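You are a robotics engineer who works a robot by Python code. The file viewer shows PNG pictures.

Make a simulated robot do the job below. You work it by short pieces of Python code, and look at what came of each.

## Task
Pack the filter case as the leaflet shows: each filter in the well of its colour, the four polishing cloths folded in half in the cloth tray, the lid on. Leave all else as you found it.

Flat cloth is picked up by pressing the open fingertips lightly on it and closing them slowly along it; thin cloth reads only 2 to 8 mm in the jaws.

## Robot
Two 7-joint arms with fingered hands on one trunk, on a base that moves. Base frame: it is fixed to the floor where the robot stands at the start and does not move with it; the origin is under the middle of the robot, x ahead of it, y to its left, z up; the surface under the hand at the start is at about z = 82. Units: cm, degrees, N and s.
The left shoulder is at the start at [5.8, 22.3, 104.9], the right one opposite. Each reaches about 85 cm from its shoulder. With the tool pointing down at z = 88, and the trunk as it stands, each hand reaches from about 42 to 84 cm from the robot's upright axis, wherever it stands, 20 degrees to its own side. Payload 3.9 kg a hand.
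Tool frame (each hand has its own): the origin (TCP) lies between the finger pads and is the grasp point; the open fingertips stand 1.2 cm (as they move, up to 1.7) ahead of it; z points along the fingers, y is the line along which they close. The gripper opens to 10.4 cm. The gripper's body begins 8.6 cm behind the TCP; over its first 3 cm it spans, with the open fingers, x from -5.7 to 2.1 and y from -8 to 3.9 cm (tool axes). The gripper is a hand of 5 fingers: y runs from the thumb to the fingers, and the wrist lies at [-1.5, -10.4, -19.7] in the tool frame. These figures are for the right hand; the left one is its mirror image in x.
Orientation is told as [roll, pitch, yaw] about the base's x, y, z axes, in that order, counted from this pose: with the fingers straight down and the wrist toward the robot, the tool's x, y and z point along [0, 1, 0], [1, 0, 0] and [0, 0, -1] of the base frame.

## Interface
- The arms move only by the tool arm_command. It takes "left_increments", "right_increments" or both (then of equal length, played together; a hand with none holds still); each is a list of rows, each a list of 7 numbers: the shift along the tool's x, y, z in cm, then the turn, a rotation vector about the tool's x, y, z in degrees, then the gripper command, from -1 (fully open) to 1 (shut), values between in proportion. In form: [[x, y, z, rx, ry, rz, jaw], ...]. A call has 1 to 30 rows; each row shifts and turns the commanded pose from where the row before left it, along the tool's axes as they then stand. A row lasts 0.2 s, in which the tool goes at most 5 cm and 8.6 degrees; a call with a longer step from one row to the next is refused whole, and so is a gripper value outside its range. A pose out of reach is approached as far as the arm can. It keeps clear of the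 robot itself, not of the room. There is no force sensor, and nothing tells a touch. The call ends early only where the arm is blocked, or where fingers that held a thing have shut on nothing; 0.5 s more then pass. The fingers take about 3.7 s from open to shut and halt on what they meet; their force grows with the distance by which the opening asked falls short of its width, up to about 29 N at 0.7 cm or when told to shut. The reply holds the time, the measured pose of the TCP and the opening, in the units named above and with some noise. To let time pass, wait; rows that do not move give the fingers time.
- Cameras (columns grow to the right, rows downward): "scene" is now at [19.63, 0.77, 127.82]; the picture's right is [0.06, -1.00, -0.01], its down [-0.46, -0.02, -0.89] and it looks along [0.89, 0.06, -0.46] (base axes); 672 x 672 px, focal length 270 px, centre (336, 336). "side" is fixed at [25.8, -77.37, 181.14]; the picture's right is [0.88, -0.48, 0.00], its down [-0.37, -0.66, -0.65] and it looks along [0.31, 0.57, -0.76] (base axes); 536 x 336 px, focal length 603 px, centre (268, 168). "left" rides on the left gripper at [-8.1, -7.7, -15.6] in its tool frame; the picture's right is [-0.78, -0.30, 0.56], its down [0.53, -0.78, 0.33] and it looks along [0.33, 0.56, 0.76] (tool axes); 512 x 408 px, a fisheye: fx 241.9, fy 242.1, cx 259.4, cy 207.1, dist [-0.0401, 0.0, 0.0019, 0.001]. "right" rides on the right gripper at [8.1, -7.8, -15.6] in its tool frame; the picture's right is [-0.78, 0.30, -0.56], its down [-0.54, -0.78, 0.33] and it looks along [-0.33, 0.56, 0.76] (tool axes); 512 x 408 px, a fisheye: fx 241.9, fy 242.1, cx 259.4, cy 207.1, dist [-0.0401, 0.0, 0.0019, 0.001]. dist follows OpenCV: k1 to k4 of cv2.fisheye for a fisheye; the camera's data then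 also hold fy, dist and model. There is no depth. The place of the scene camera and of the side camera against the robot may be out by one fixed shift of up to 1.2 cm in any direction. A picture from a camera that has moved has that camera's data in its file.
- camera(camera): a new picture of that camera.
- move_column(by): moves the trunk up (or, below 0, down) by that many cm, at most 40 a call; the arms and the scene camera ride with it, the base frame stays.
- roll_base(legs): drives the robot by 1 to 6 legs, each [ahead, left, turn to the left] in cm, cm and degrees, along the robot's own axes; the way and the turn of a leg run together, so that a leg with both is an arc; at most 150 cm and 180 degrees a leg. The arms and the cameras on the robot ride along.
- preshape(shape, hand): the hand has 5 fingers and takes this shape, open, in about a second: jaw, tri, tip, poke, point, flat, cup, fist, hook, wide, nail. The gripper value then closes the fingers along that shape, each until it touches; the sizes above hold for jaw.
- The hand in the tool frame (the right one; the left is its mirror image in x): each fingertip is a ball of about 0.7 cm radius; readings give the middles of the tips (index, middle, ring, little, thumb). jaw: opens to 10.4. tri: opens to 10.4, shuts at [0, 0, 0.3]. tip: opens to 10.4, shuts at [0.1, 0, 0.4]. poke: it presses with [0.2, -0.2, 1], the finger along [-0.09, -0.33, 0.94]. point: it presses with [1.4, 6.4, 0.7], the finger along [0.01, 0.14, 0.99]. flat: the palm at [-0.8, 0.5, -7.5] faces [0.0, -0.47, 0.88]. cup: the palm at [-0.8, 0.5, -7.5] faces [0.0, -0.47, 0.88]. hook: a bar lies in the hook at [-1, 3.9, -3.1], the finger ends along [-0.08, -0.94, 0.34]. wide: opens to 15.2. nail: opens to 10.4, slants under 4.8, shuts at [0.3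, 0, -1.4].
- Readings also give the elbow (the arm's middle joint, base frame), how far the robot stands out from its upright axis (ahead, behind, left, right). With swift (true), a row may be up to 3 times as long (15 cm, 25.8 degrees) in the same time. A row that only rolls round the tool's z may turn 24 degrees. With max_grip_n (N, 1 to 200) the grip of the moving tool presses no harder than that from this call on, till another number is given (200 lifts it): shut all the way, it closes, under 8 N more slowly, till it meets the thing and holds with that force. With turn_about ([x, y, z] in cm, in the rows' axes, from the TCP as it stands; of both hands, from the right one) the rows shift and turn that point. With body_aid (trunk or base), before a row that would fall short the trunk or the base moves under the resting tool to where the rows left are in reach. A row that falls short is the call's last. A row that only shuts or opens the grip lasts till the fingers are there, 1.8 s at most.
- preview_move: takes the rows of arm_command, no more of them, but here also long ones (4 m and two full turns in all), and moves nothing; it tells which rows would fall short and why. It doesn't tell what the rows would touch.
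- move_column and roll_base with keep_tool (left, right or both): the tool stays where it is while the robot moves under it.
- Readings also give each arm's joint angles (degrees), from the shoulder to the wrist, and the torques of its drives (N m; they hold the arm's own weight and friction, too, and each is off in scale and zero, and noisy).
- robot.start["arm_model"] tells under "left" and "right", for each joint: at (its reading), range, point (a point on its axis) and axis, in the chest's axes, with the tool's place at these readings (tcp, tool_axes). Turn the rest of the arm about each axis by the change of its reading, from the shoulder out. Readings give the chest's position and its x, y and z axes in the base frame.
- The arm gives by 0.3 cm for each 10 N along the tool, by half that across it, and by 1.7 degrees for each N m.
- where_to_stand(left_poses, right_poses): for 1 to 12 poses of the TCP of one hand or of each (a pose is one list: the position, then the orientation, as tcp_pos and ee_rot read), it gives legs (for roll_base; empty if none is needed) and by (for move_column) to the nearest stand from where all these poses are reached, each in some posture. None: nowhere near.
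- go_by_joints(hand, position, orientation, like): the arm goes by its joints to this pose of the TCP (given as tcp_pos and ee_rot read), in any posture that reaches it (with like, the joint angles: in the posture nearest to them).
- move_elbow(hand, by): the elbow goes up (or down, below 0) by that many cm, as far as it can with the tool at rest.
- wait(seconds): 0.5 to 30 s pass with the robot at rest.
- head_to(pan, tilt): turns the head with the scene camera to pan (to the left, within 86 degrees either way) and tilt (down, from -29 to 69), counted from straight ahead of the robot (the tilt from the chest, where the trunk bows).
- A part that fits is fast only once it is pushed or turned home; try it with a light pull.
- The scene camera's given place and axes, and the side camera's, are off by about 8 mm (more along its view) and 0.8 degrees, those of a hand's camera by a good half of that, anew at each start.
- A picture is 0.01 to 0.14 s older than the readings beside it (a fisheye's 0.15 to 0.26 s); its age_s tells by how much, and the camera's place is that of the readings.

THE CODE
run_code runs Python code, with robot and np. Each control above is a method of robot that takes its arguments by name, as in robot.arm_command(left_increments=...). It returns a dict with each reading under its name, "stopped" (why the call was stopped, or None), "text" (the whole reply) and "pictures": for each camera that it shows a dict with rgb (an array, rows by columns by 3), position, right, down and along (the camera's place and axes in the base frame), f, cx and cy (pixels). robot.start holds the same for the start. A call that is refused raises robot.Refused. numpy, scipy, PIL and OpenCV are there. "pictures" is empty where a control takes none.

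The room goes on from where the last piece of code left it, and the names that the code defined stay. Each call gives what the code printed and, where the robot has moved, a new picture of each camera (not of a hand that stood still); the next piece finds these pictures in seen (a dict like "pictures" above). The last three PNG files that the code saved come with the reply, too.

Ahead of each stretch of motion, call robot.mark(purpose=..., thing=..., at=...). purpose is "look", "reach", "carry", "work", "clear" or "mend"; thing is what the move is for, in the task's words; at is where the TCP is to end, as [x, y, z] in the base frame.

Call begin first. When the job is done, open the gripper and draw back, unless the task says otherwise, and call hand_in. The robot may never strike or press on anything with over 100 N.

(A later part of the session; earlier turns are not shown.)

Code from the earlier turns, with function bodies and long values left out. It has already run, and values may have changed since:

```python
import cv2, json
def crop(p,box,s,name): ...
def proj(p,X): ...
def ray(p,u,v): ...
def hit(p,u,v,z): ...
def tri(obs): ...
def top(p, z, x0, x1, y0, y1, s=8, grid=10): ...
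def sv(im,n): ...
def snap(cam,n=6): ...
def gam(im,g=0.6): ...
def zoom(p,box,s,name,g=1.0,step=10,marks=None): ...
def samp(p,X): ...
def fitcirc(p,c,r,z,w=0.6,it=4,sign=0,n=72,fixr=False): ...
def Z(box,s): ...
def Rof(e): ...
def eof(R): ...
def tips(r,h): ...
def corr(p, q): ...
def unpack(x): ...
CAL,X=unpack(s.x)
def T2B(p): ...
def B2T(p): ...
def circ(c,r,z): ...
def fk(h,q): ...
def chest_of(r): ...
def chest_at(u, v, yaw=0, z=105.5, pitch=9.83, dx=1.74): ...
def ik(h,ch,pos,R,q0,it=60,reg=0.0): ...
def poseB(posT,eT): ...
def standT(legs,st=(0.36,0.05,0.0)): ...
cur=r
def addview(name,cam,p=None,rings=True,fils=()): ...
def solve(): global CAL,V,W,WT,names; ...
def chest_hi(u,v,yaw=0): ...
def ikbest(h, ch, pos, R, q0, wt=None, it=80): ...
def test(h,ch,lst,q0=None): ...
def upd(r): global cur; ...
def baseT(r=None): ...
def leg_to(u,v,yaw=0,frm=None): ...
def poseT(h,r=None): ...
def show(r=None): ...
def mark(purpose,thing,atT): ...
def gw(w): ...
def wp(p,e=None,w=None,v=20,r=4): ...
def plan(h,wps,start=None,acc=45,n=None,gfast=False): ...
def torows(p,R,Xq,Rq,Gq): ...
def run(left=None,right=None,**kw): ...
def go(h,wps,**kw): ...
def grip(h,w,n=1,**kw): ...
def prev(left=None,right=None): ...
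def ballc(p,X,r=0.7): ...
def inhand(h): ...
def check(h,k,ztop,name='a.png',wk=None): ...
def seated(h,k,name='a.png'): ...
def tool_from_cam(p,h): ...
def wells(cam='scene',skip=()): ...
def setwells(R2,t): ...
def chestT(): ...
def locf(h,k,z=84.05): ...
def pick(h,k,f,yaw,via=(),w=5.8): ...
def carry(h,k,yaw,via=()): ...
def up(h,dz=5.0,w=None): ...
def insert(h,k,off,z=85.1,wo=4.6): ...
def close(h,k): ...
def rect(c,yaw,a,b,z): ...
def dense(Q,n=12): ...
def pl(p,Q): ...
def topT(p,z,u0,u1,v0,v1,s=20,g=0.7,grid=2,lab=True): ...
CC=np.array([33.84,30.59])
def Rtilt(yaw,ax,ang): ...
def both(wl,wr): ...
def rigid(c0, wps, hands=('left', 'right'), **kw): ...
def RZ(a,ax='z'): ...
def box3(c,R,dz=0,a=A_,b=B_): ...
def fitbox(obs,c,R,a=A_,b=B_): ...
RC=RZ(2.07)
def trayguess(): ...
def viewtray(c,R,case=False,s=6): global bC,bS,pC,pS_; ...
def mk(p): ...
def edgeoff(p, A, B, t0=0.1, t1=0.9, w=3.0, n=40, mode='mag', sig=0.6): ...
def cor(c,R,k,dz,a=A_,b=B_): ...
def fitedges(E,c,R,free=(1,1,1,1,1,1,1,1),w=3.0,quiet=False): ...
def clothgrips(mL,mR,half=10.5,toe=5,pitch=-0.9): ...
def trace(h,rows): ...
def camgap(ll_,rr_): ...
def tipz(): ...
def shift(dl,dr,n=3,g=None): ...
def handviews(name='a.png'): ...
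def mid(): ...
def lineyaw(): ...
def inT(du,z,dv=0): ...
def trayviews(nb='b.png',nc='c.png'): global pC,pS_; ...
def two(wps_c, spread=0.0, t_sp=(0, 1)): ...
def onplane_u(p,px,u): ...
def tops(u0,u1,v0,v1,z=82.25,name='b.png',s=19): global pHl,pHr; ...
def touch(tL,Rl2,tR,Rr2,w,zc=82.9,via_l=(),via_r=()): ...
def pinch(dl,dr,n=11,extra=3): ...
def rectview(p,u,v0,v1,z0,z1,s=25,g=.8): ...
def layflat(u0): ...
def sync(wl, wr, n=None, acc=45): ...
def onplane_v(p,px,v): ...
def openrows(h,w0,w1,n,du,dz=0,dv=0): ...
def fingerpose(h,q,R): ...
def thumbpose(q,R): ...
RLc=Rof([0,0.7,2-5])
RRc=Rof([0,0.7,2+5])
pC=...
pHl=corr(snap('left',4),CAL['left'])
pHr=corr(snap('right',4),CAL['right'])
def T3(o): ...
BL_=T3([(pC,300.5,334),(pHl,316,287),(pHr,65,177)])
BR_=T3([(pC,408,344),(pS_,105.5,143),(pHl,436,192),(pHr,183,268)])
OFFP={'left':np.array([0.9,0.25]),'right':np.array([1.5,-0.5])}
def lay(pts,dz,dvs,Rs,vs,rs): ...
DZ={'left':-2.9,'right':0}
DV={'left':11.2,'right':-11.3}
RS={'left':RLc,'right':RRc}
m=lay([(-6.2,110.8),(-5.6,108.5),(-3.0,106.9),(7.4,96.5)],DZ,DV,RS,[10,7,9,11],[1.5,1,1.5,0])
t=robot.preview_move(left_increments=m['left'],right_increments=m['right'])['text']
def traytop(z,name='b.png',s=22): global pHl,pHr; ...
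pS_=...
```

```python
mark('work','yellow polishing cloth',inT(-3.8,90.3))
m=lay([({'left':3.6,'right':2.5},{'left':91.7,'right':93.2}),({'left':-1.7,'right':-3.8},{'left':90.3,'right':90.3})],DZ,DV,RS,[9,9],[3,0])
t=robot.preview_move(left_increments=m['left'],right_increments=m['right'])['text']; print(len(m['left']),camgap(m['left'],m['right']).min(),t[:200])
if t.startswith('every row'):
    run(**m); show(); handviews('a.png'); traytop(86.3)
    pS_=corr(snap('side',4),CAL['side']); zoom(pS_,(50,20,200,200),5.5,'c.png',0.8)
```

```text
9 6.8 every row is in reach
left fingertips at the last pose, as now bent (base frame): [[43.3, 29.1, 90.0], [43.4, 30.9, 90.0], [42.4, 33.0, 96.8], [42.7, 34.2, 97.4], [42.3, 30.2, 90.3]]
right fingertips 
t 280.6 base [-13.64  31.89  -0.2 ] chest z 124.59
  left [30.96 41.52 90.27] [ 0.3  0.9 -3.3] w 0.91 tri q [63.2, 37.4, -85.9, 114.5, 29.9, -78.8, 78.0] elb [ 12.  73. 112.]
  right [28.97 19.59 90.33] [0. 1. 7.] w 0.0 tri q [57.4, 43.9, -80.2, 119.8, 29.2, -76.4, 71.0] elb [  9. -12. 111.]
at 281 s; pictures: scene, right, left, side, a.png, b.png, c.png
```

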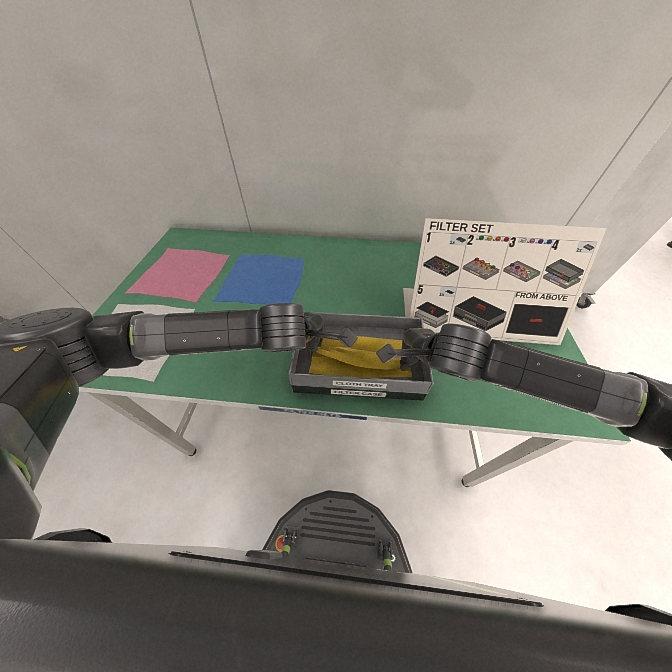

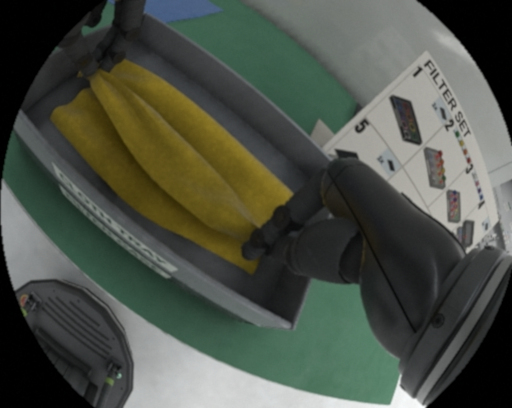

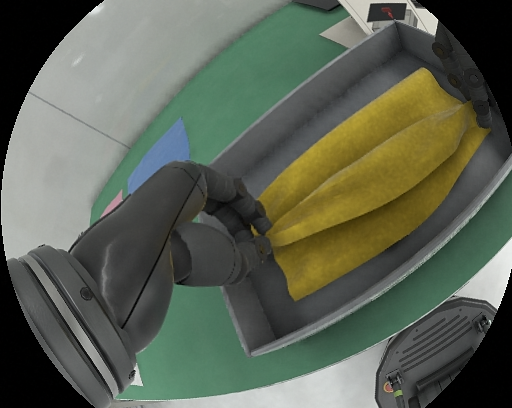

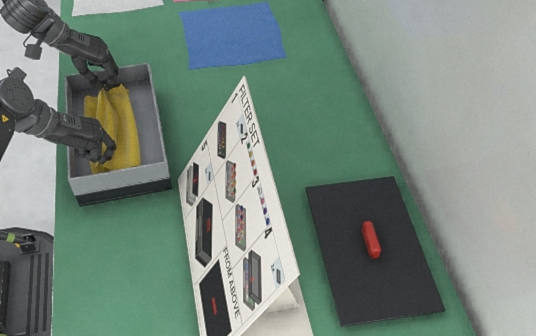

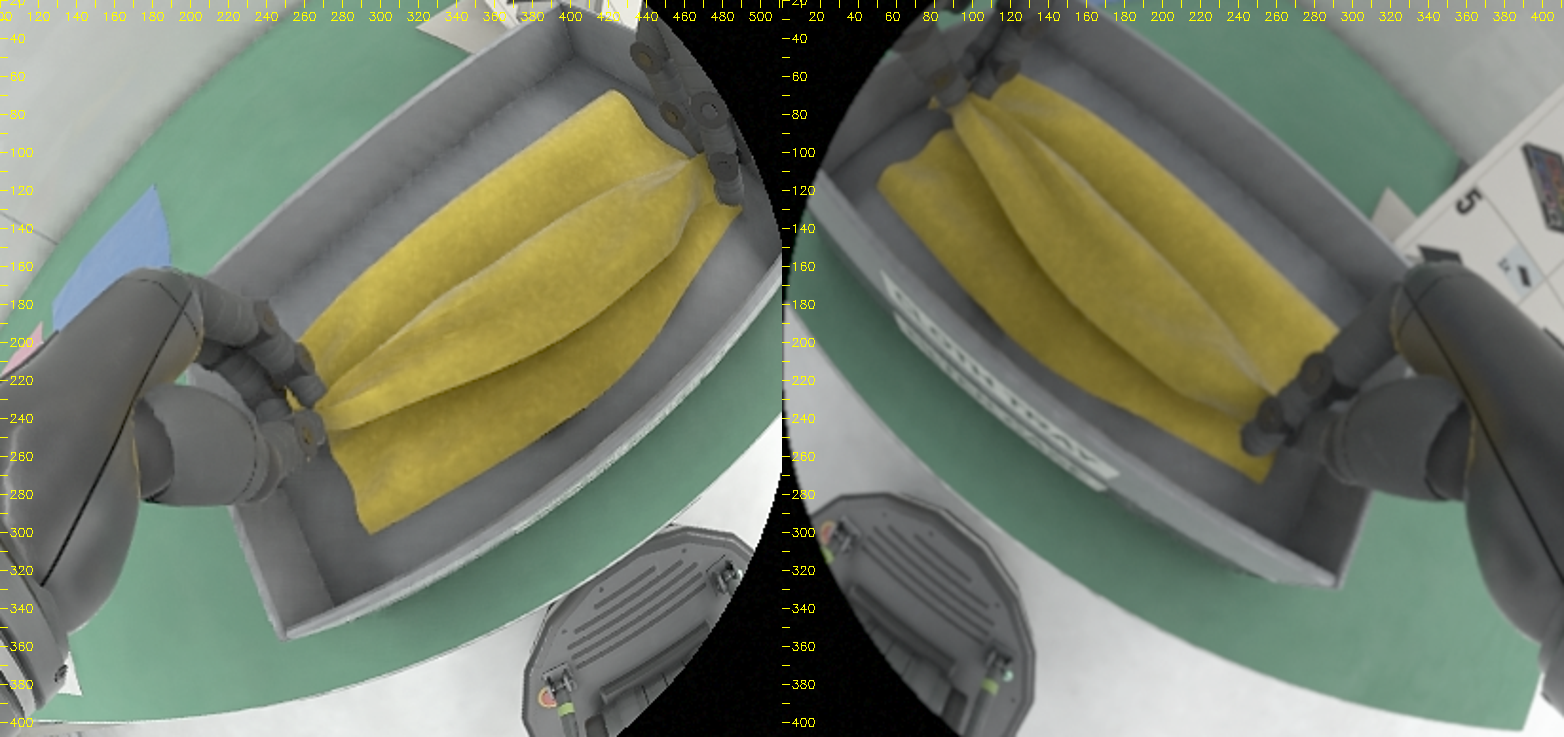

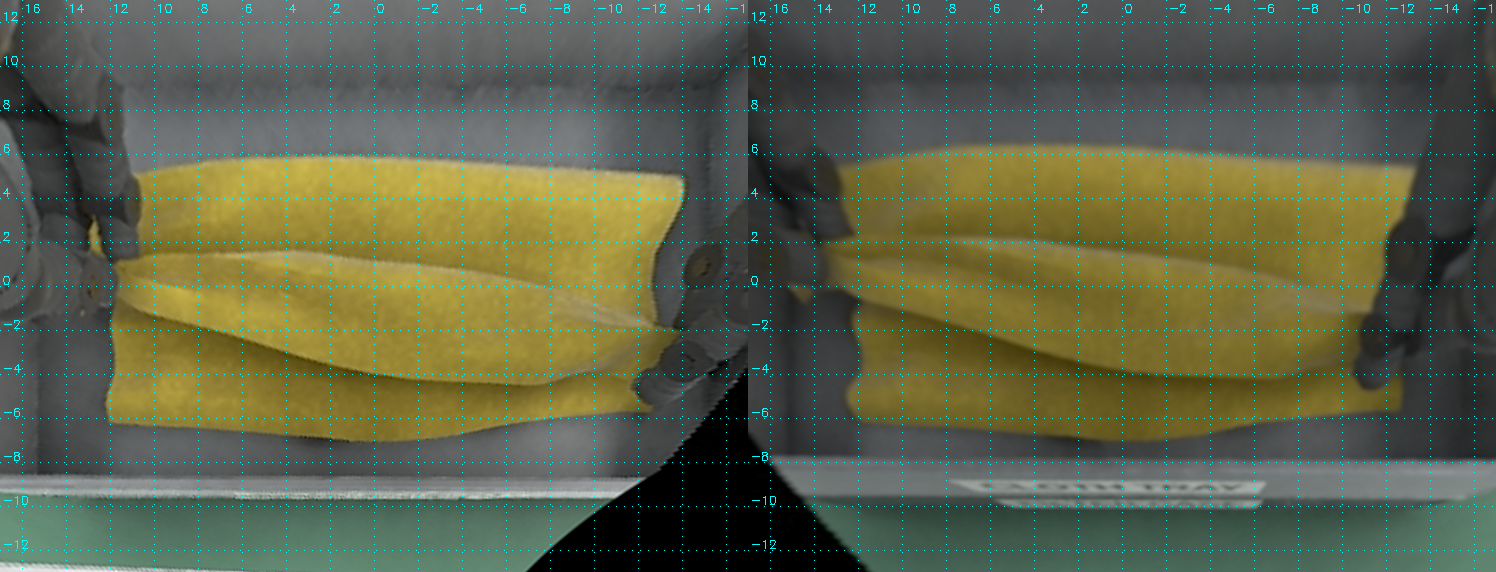

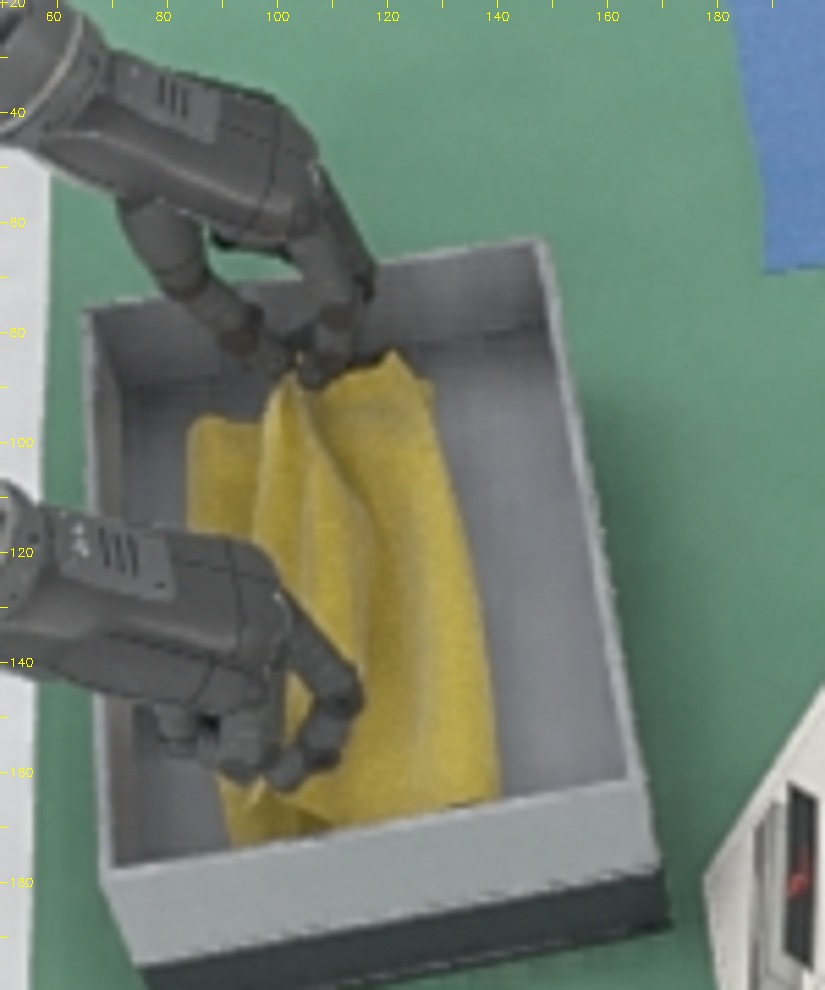

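```python
mark('work','yellow polishing cloth',inT(-3.8,87.9))
RRo=Rof([0,12,7])
m=sync([wp(inT(-3.0,88.6,11.0),v=6,r=0.7),wp(inT(-2.9,87.55,11.0),v=4)],[wp(inT(-5.1,89.0,-10.9),RRo,v=6,r=0.7),wp(inT(-4.7,88.2,-10.9),v=4)])
run(**m); show(); tipz()
mark('clear','yellow polishing cloth',inT(-3,94))
def rel(h,d,n,g):
    p,R=poseT(h); return [[*map(float,R.T@(RC@np.array(d,float))/n),0,0,0,g]]*n
gl,gr=gw(4.5),gw(4.5)
L=rel('left',[-0.3,0,0],9,gl)+rel('left',[0.1,0,1.2],2,gl)+rel('left',[0.5,0,5],3,gl)
R_=rel('right',[1.5,0,0.7],9,gr)+rel('right',[0.1,0,1.0],2,gr)+rel('right',[0.5,0,4],3,gr)
run(left=L,right=R_); show(); handviews('a.png'); traytop(86.5)
pS_=corr(snap('side',4),CAL['side']); zoom(pS_,(50,20,200,200),5.5,'c.png',0.8)
```

```text
t 282.7 base [-13.64  31.89  -0.2 ] chest z 124.59
  left [30.49 41.44 87.72] [ 0.3  0.8 -3.3] w 0.91 tri q [60.2, 36.9, -87.0, 113.0, 26.3, -76.8, 79.0] elb [ 12.  72. 111.]
  right [29.52 19.56 88.25] [-0.1 11.6  6.8] w 0.0 tri q [59.0, 40.1, -79.3, 110.3, 41.6, -77.0, 64.1] elb [ 10. -10. 111.]
   left tips [[32.3, 40.41, 87.36], [31.75, 42.22, 87.41], [31.1, 41.2, 87.71]] tq [12.28, 2.49, 4.99, 1.07, -0.49, 0.35, -0.02]
   right tips [[29.08, 20.4, 88.13], [31.56, 18.85, 87.57], [30.33, 19.33, 88.06]] tq [12.6, 0.36, 6.0, 2.25, -0.42, 0.33, -0.09]
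t 286.0 base [-13.64  31.89  -0.2 ] chest z 124.57
  left [30.77 41.57 93.84] [ 0.4  0.8 -3.3] w 4.64 tri q [66.6, 38.0, -83.7, 117.7, 34.4, -82.6, 77.3] elb [ 13.  73. 114.]
  right [31.63 19.61 93.96] [ 0.  11.6  6.7] w 4.32 tri q [65.7, 39.5, -76.3, 109.9, 49.2, -81.5, 61.4] elb [ 12. -10. 114.]
at 286 s; pictures: scene, right, left, side, a.png, b.png, c.png
```

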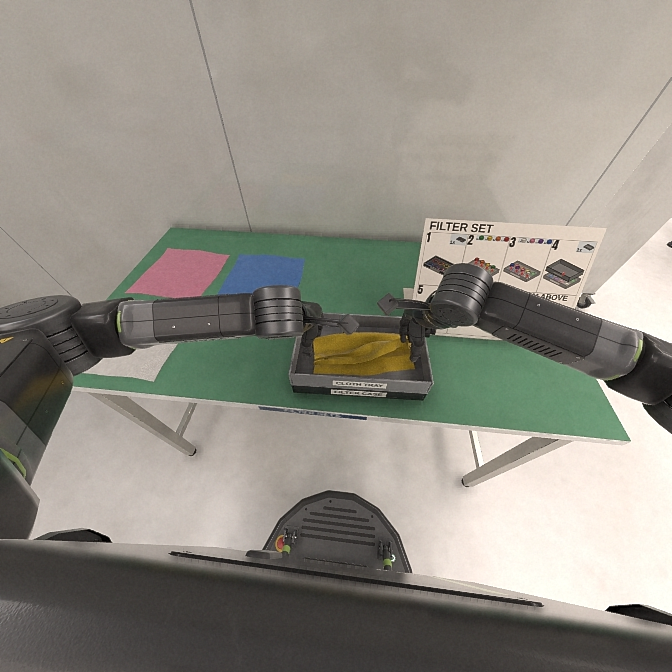

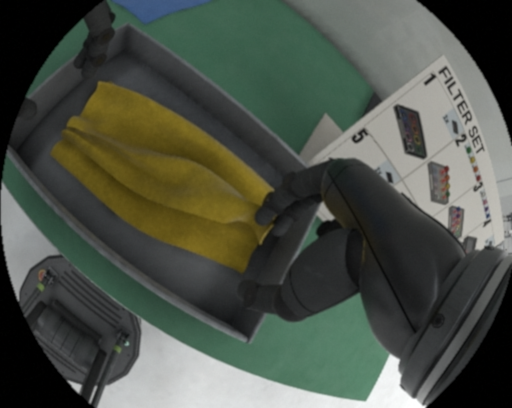

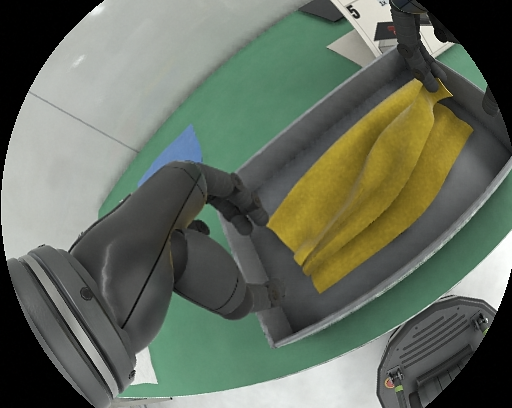

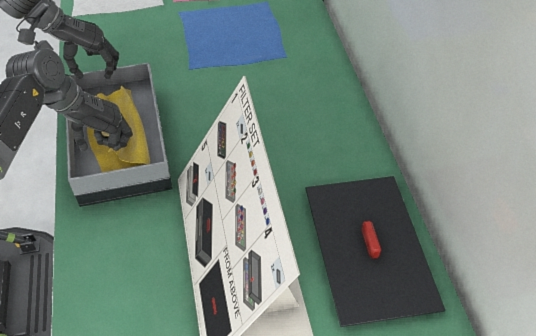

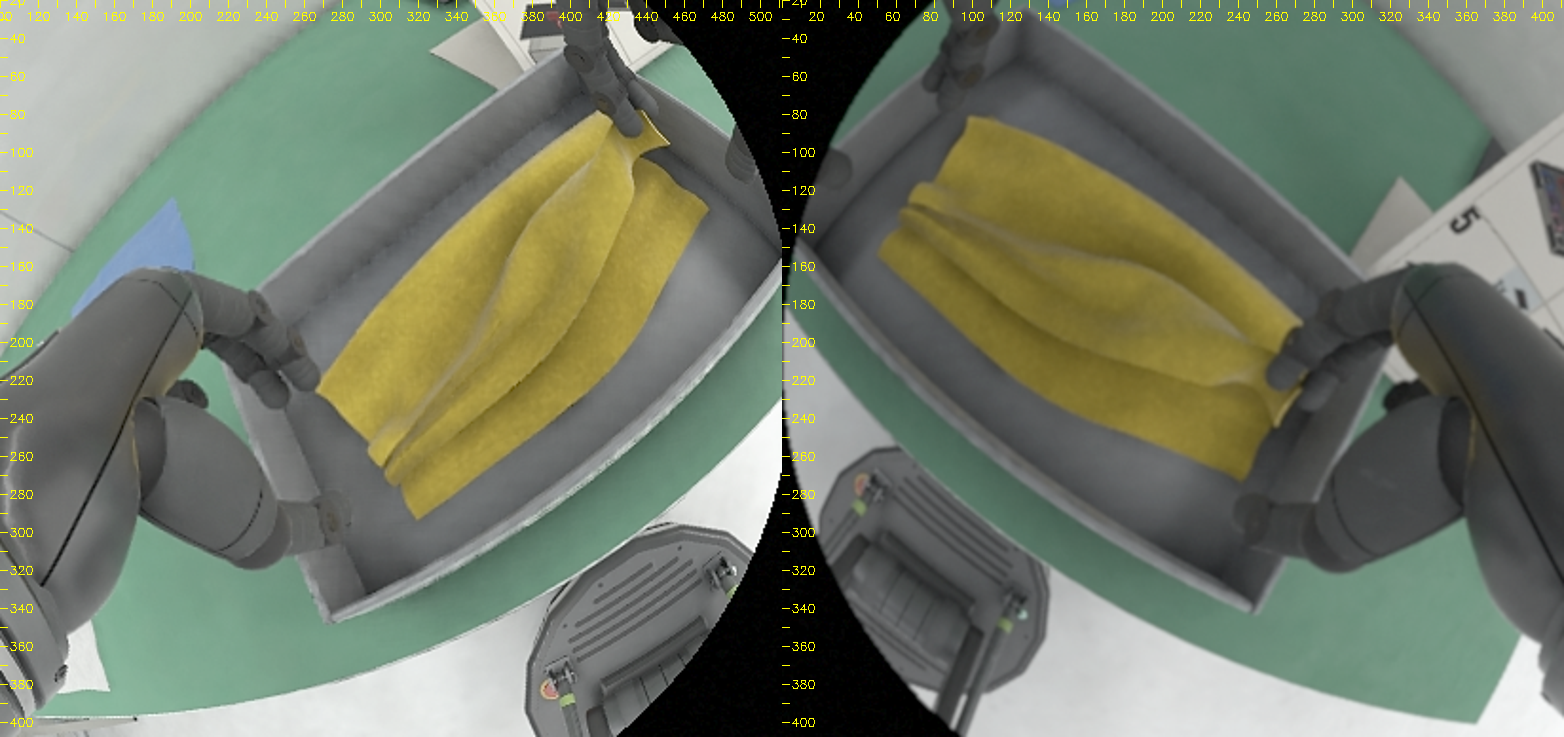

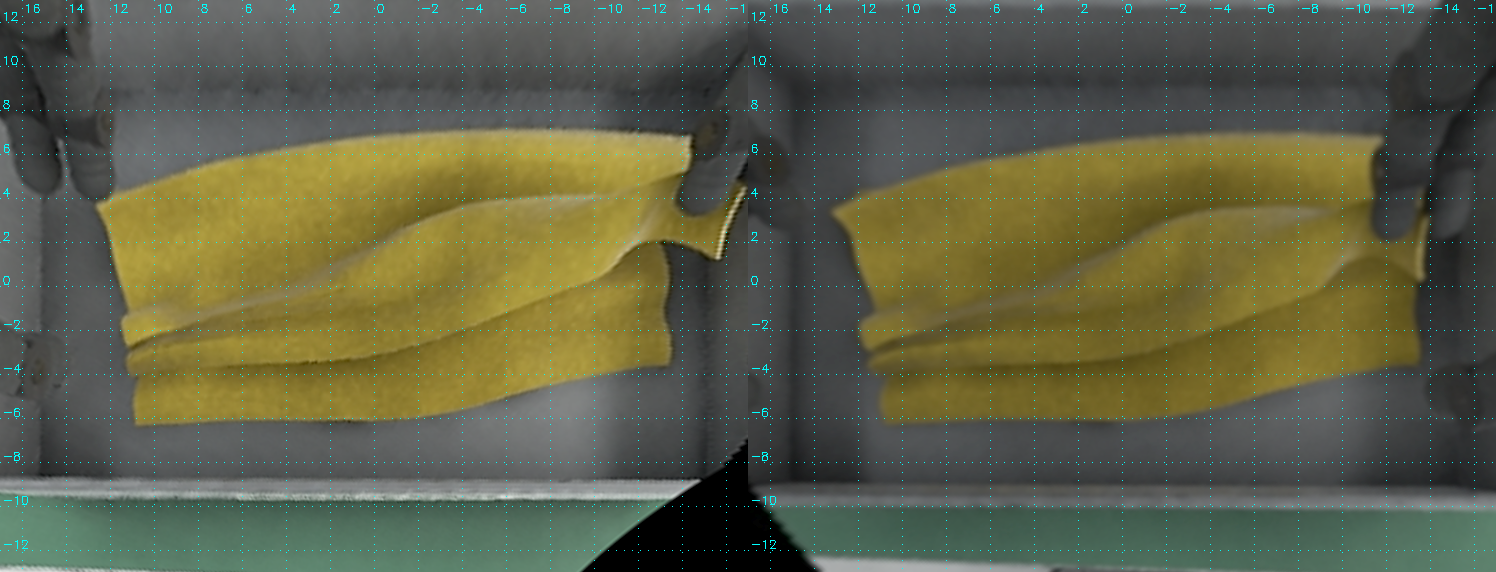

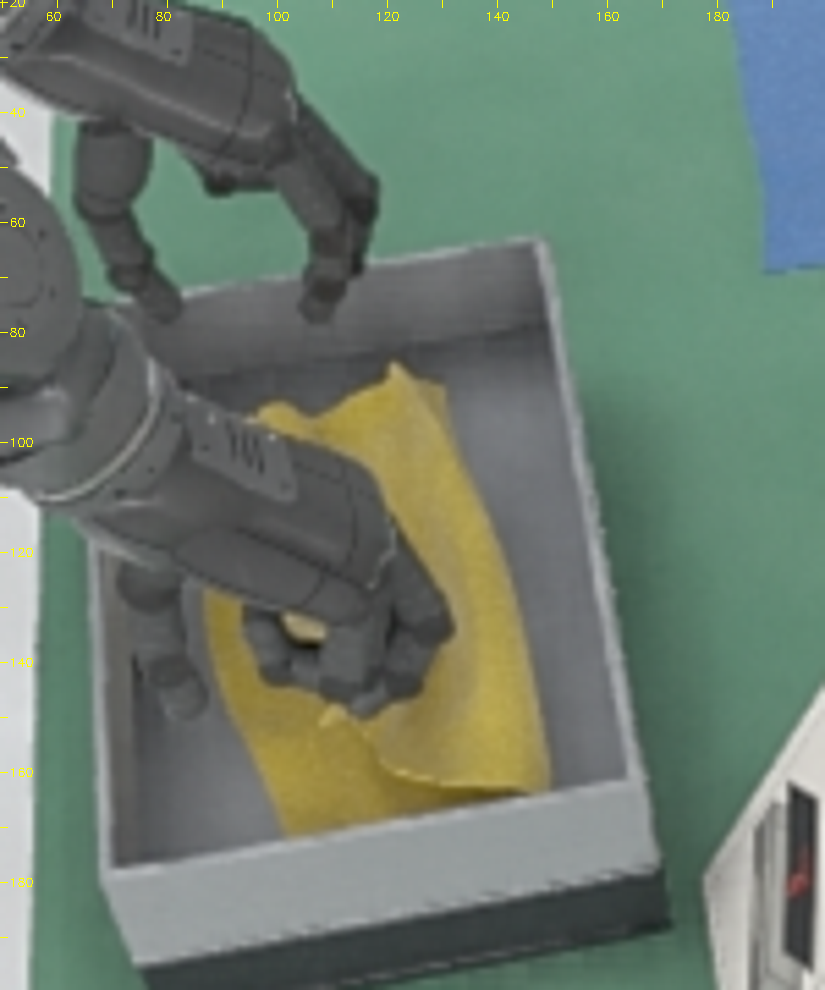

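```python
pHl=corr(snap('left',5),CAL['left']); pHr=corr(snap('right',5),CAL['right']); pC=corr(snap('scene',4),CAL['scene'])
sv(np.hstack([zoom(pHl,(390,40,490,150),7,None,0.6),zoom(pHr,(215,175,315,285),7,None,0.6)]),'a.png')
sv(np.hstack([zoom(pHl,(255,200,355,310),7,None,0.6),zoom(pHr,(35,65,135,175),7,None,0.6)]),'b.png')
zoom(pC,(290,305,440,395),8,'c.png',0.7)
def tr3(X): return (RC.T@(np.atleast_2d(X)-np.r_[CC,0]).T).T.round(2)
print(tr3(B2T(tips(cur,'right'))[[0,1,4]]))
T3([(pHl,453,96),(pHr,261,244.5),(pS_,108,151)])
T3([(pHl,473,130),(pHr,242,273)]);T3([(pHl,319,293),(pHr,51,154)]);T3([(pHl,267,226),(pHr,98,81.5),(pS_,121.5,85.5)]);T3([(pHl,305,275),(pHr,63,137)])
```

```text
[[ 5.000e-02 -9.780e+00  9.297e+01]
 [ 2.100e-01 -1.149e+01  9.296e+01]
 [-5.580e+00 -1.117e+01  9.430e+01]]
[32.77 19.35 91.82] tray [ -1.47 -11.2   91.82] [[-0.2, -1.7], [-1.7, -0.8], [-0.3, 0.4]]
[30.87 16.81 86.06] tray [ -3.46 -13.66  86.06] [[0.0, 0.0], [0.0, -0.0]]
[27.32 41.48 85.55] tray [-6.12 11.12 85.55] [[0.1, 0.1], [0.0, -0.1]]
[35.93 42.59 88.23] tray [ 2.53 11.91 88.23] [[-0.8, -0.3], [-0.1, -0.2], [-0.2, 0.4]]
[29.68 41.93 85.5 ] tray [-3.74 11.48 85.5 ] [[1.2, 0.7], [0.3, -1.4]]
at 286 s; pictures: a.png, b.png, c.png
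```

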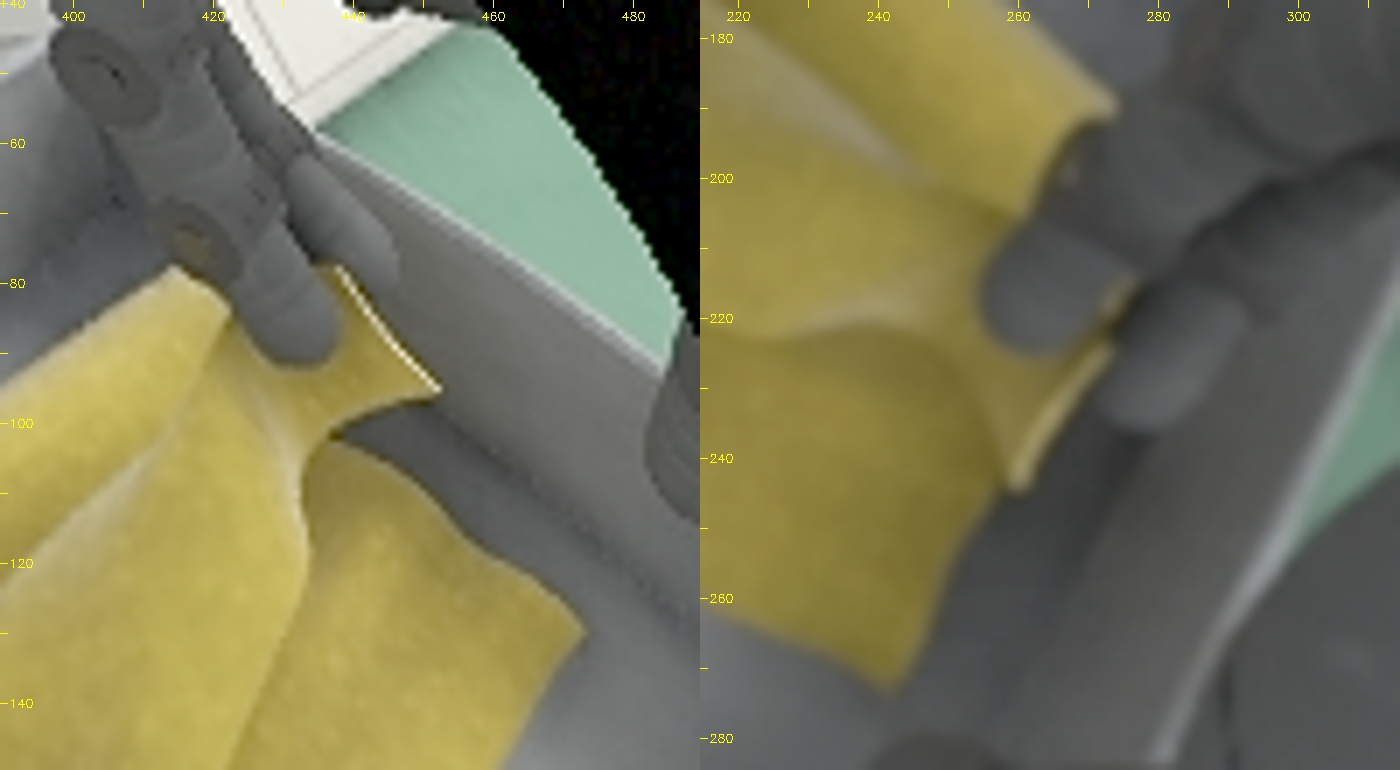

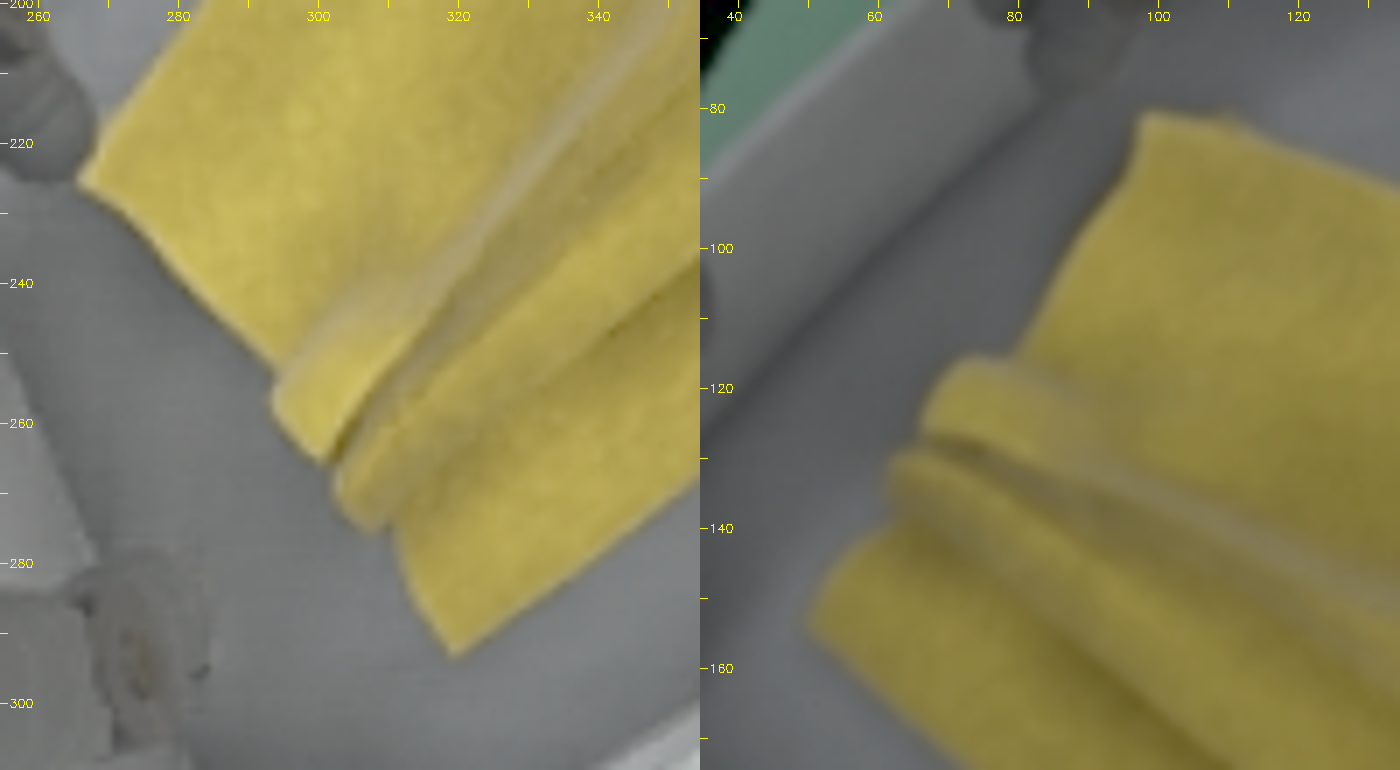

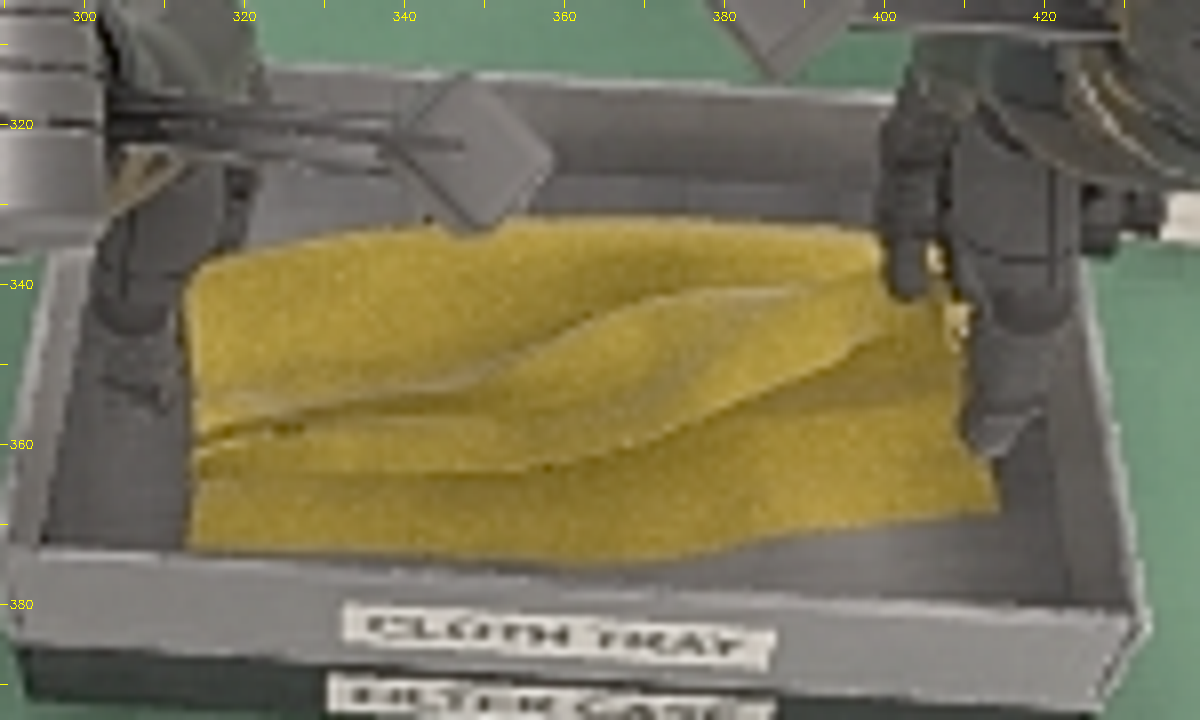

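```python
mark('mend','yellow polishing cloth',inT(-3,88))
RLq=Rof([0,3.5,-1]); RRq=Rof([0,25,6])
def fp(h,q,R): 
    t=np.array(cur[h+'_fingertips'])[:2].mean(0); return np.array(q,float)-R@t
m=sync([wp(inT(0.1,90.5,10.3),RLq,v=10,r=1.2),wp(inT(0.1,87.55,10.3),v=5)],[wp(fp('right',inT(-1.8,90.8,-12.0),RRq),RRq,v=10,r=1.2),wp(fp('right',inT(-2.4,88.6,-12.4),RRq),v=5)])
t=robot.preview_move(left_increments=m['left'],right_increments=m['right'])['text']; print(len(m['left']),camgap(m['left'],m['right']).min(),t[:100])
if t.startswith('every row'):
    run(**m); show(); print(tr3(B2T(tips(cur,'left'))[[0,1,4]]),tr3(B2T(tips(cur,'right'))[[0,1,4]]))
    run(left=rel('left',[-1.3,0,-0.1],6,gw(7.2))); show(); print(tr3(B2T(tips(cur,'left'))[[0,1,4]]))
    handviews('a.png'); traytop(86.5)
```

```text
8 7.2 every row is in reach
left fingertips at the last pose, as now bent (base frame): [[46.7, 27.4, 87.0
t 288.2 base [-13.64  31.89  -0.2 ] chest z 124.58
  left [33.69 40.81 87.73] [-0.3  2.8 -0.9] w 4.55 tri q [61.6, 33.4, -84.8, 105.0, 31.0, -75.5, 76.4] elb [ 13.  71. 111.]
  right [29.4  17.85 90.2 ] [-0.1 24.9  6.2] w 4.32 tri q [63.6, 38.4, -76.5, 102.0, 59.0, -83.7, 55.1] elb [ 12.  -9. 113.]
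[[ 2.93  9.32 87.24]
 [ 3.22 10.91 87.25]
 [-2.79 10.43 87.56]] [[ -2.54 -11.5   88.61]
 [ -2.39 -13.21  88.6 ]
 [ -7.72 -12.81  91.21]]
t 289.9 base [-13.64  31.89  -0.2 ] chest z 124.66
  left [32.53 40.68 87.7 ] [-0.4  2.4 -1. ] w 7.3 tri q [61.5, 34.0, -86.1, 107.5, 29.7, -76.3, 78.6] elb [ 13.  71. 111.]
  right [29.44 17.81 90.2 ] [-0.1 24.9  6.2] w 4.32 tri q [63.5, 38.4, -76.5, 101.9, 59.0, -83.6, 55.0] elb [ 12.  -9. 113.]
[[ 3.5   9.16 87.08]
 [ 3.38 10.78 87.14]
 [-5.29 10.42 87.57]]
at 290 s; pictures: scene, right, left, side, a.png, b.png
```

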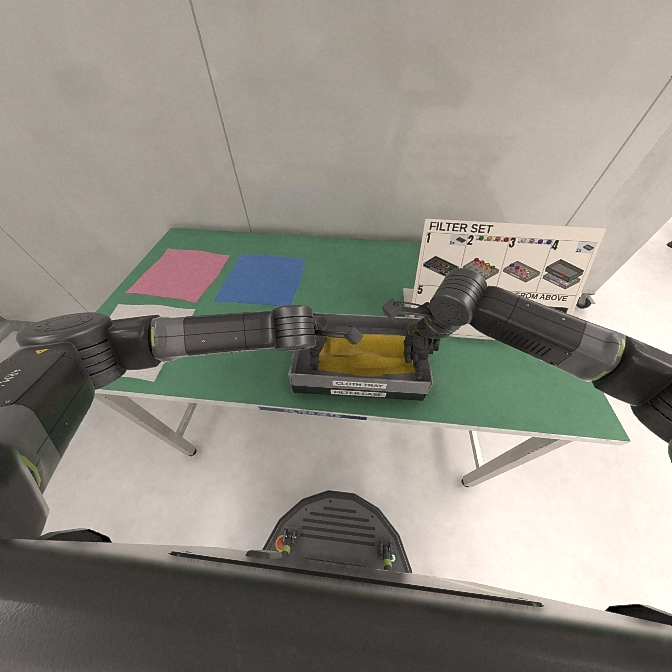

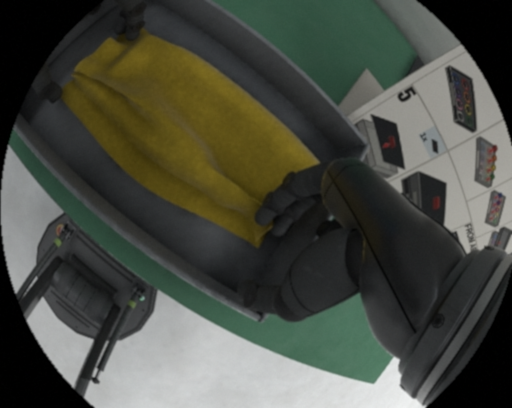

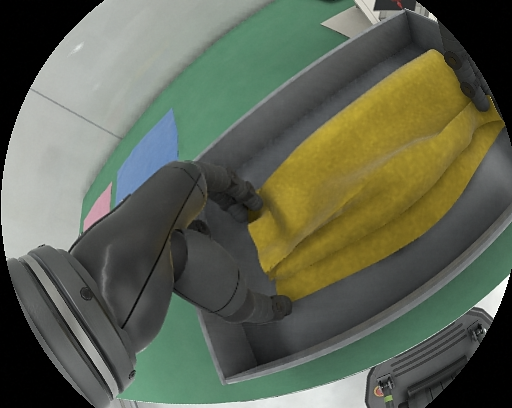

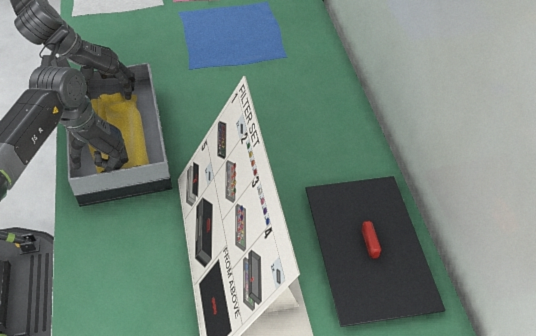

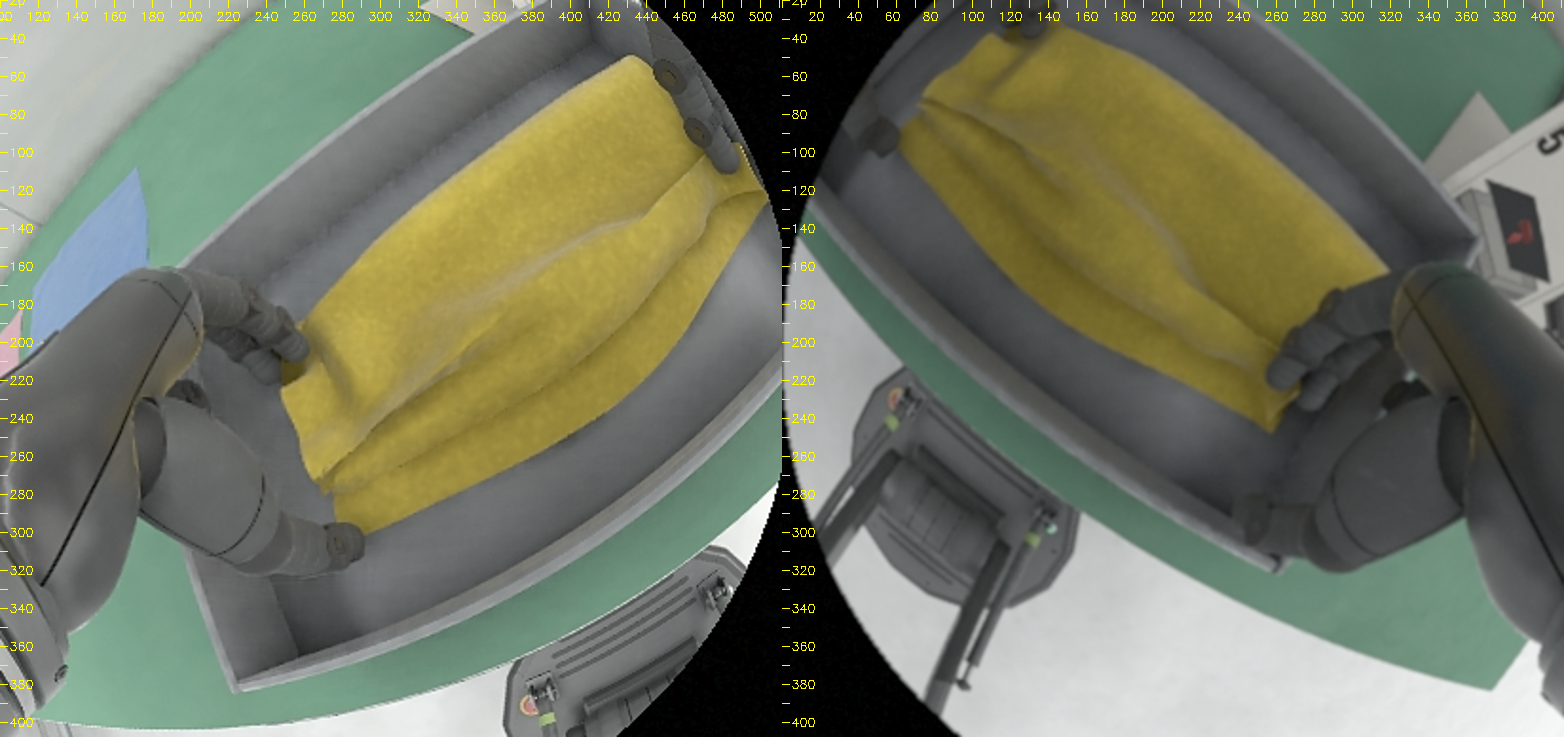

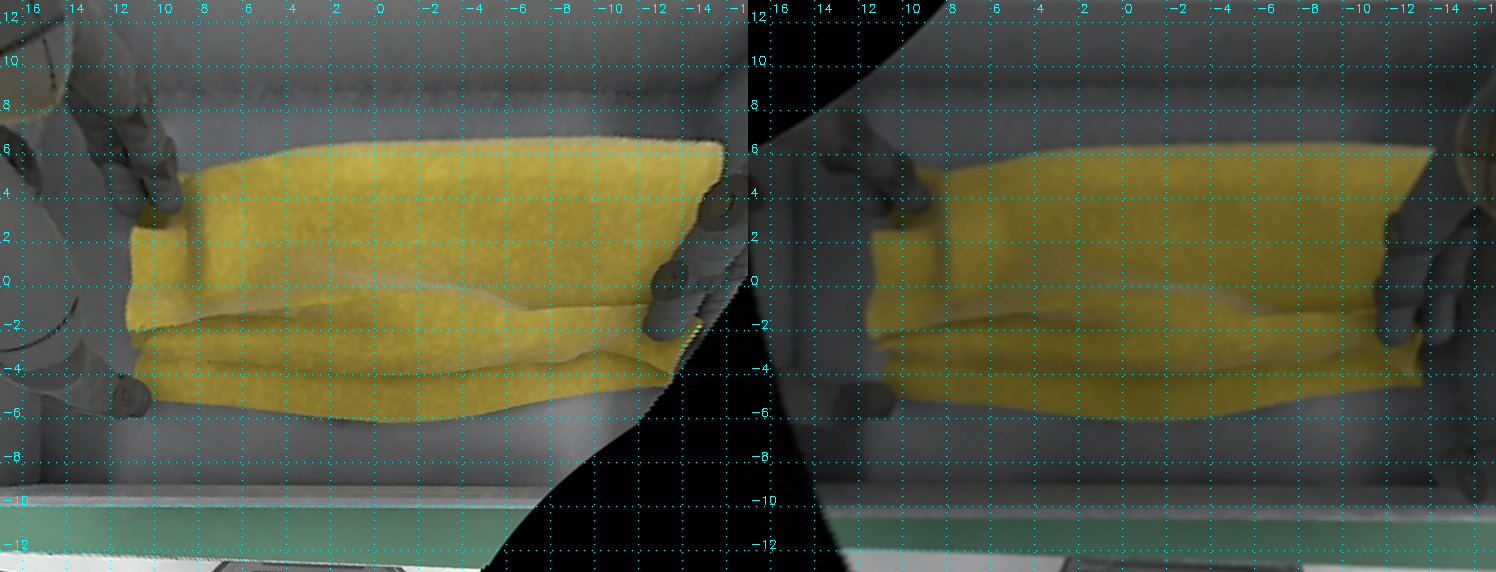

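```python
tt=np.array(cur['left_fingertips'][4]); RLt=Rof([0,-8,-1])
def tp(q,R): return np.array(q,float)-R@tt
pl_,Rl_=poseT('left'); pr_,Rr_0=poseT('right')
wl=[wp(pl_+[0.3,0,2.0],v=8,r=1),wp(tp(inT(-2.4,89.3,10.2),RLt),RLt,v=10,r=1),wp(tp(inT(-2.4,86.95,10.2),RLt),v=5,r=0.2),wp(tp(inT(-3.9,86.95,12.0),RLt),v=4)]
wr=[wp(pr_,v=8,r=1),wp(pr_,v=8,r=1),wp(pr_+[0,0,-0.5],v=8,r=0.2),wp(pr_+[0.1,-0.8,-0.6],v=4)]
m=sync(wl,wr); print(len(m['left']),camgap(m['left'],m['right']).min())
run(**m); show(); print(tr3(B2T(tips(cur,'left'))[[0,1,4]]),tr3(B2T(tips(cur,'right'))[[0,1,4]]))
handviews('a.png'); traytop(86.5)
```

```text
10 7.3
t 292.6 base [-13.64  31.89  -0.2 ] chest z 124.64
  left [33.61 42.25 87.84] [ 0.  -7.  -0.8] w 7.1 tri q [59.2, 37.2, -87.8, 110.9, 16.9, -74.3, 83.2] elb [ 11.  72. 111.]
  right [29.54 16.98 89.55] [-0.1 24.9  6.2] w 4.33 tri q [62.8, 39.3, -76.6, 101.5, 58.7, -82.6, 53.9] elb [ 11. -10. 113.]
[[ 4.39 10.63 87.94]
 [ 4.55 12.33 88.  ]
 [-4.07 11.93 87.  ]] [[ -2.43 -12.37  87.96]
 [ -2.19 -14.08  87.94]
 [ -7.61 -13.69  90.56]]
at 293 s; pictures: scene, right, left, side, a.png, b.png
```

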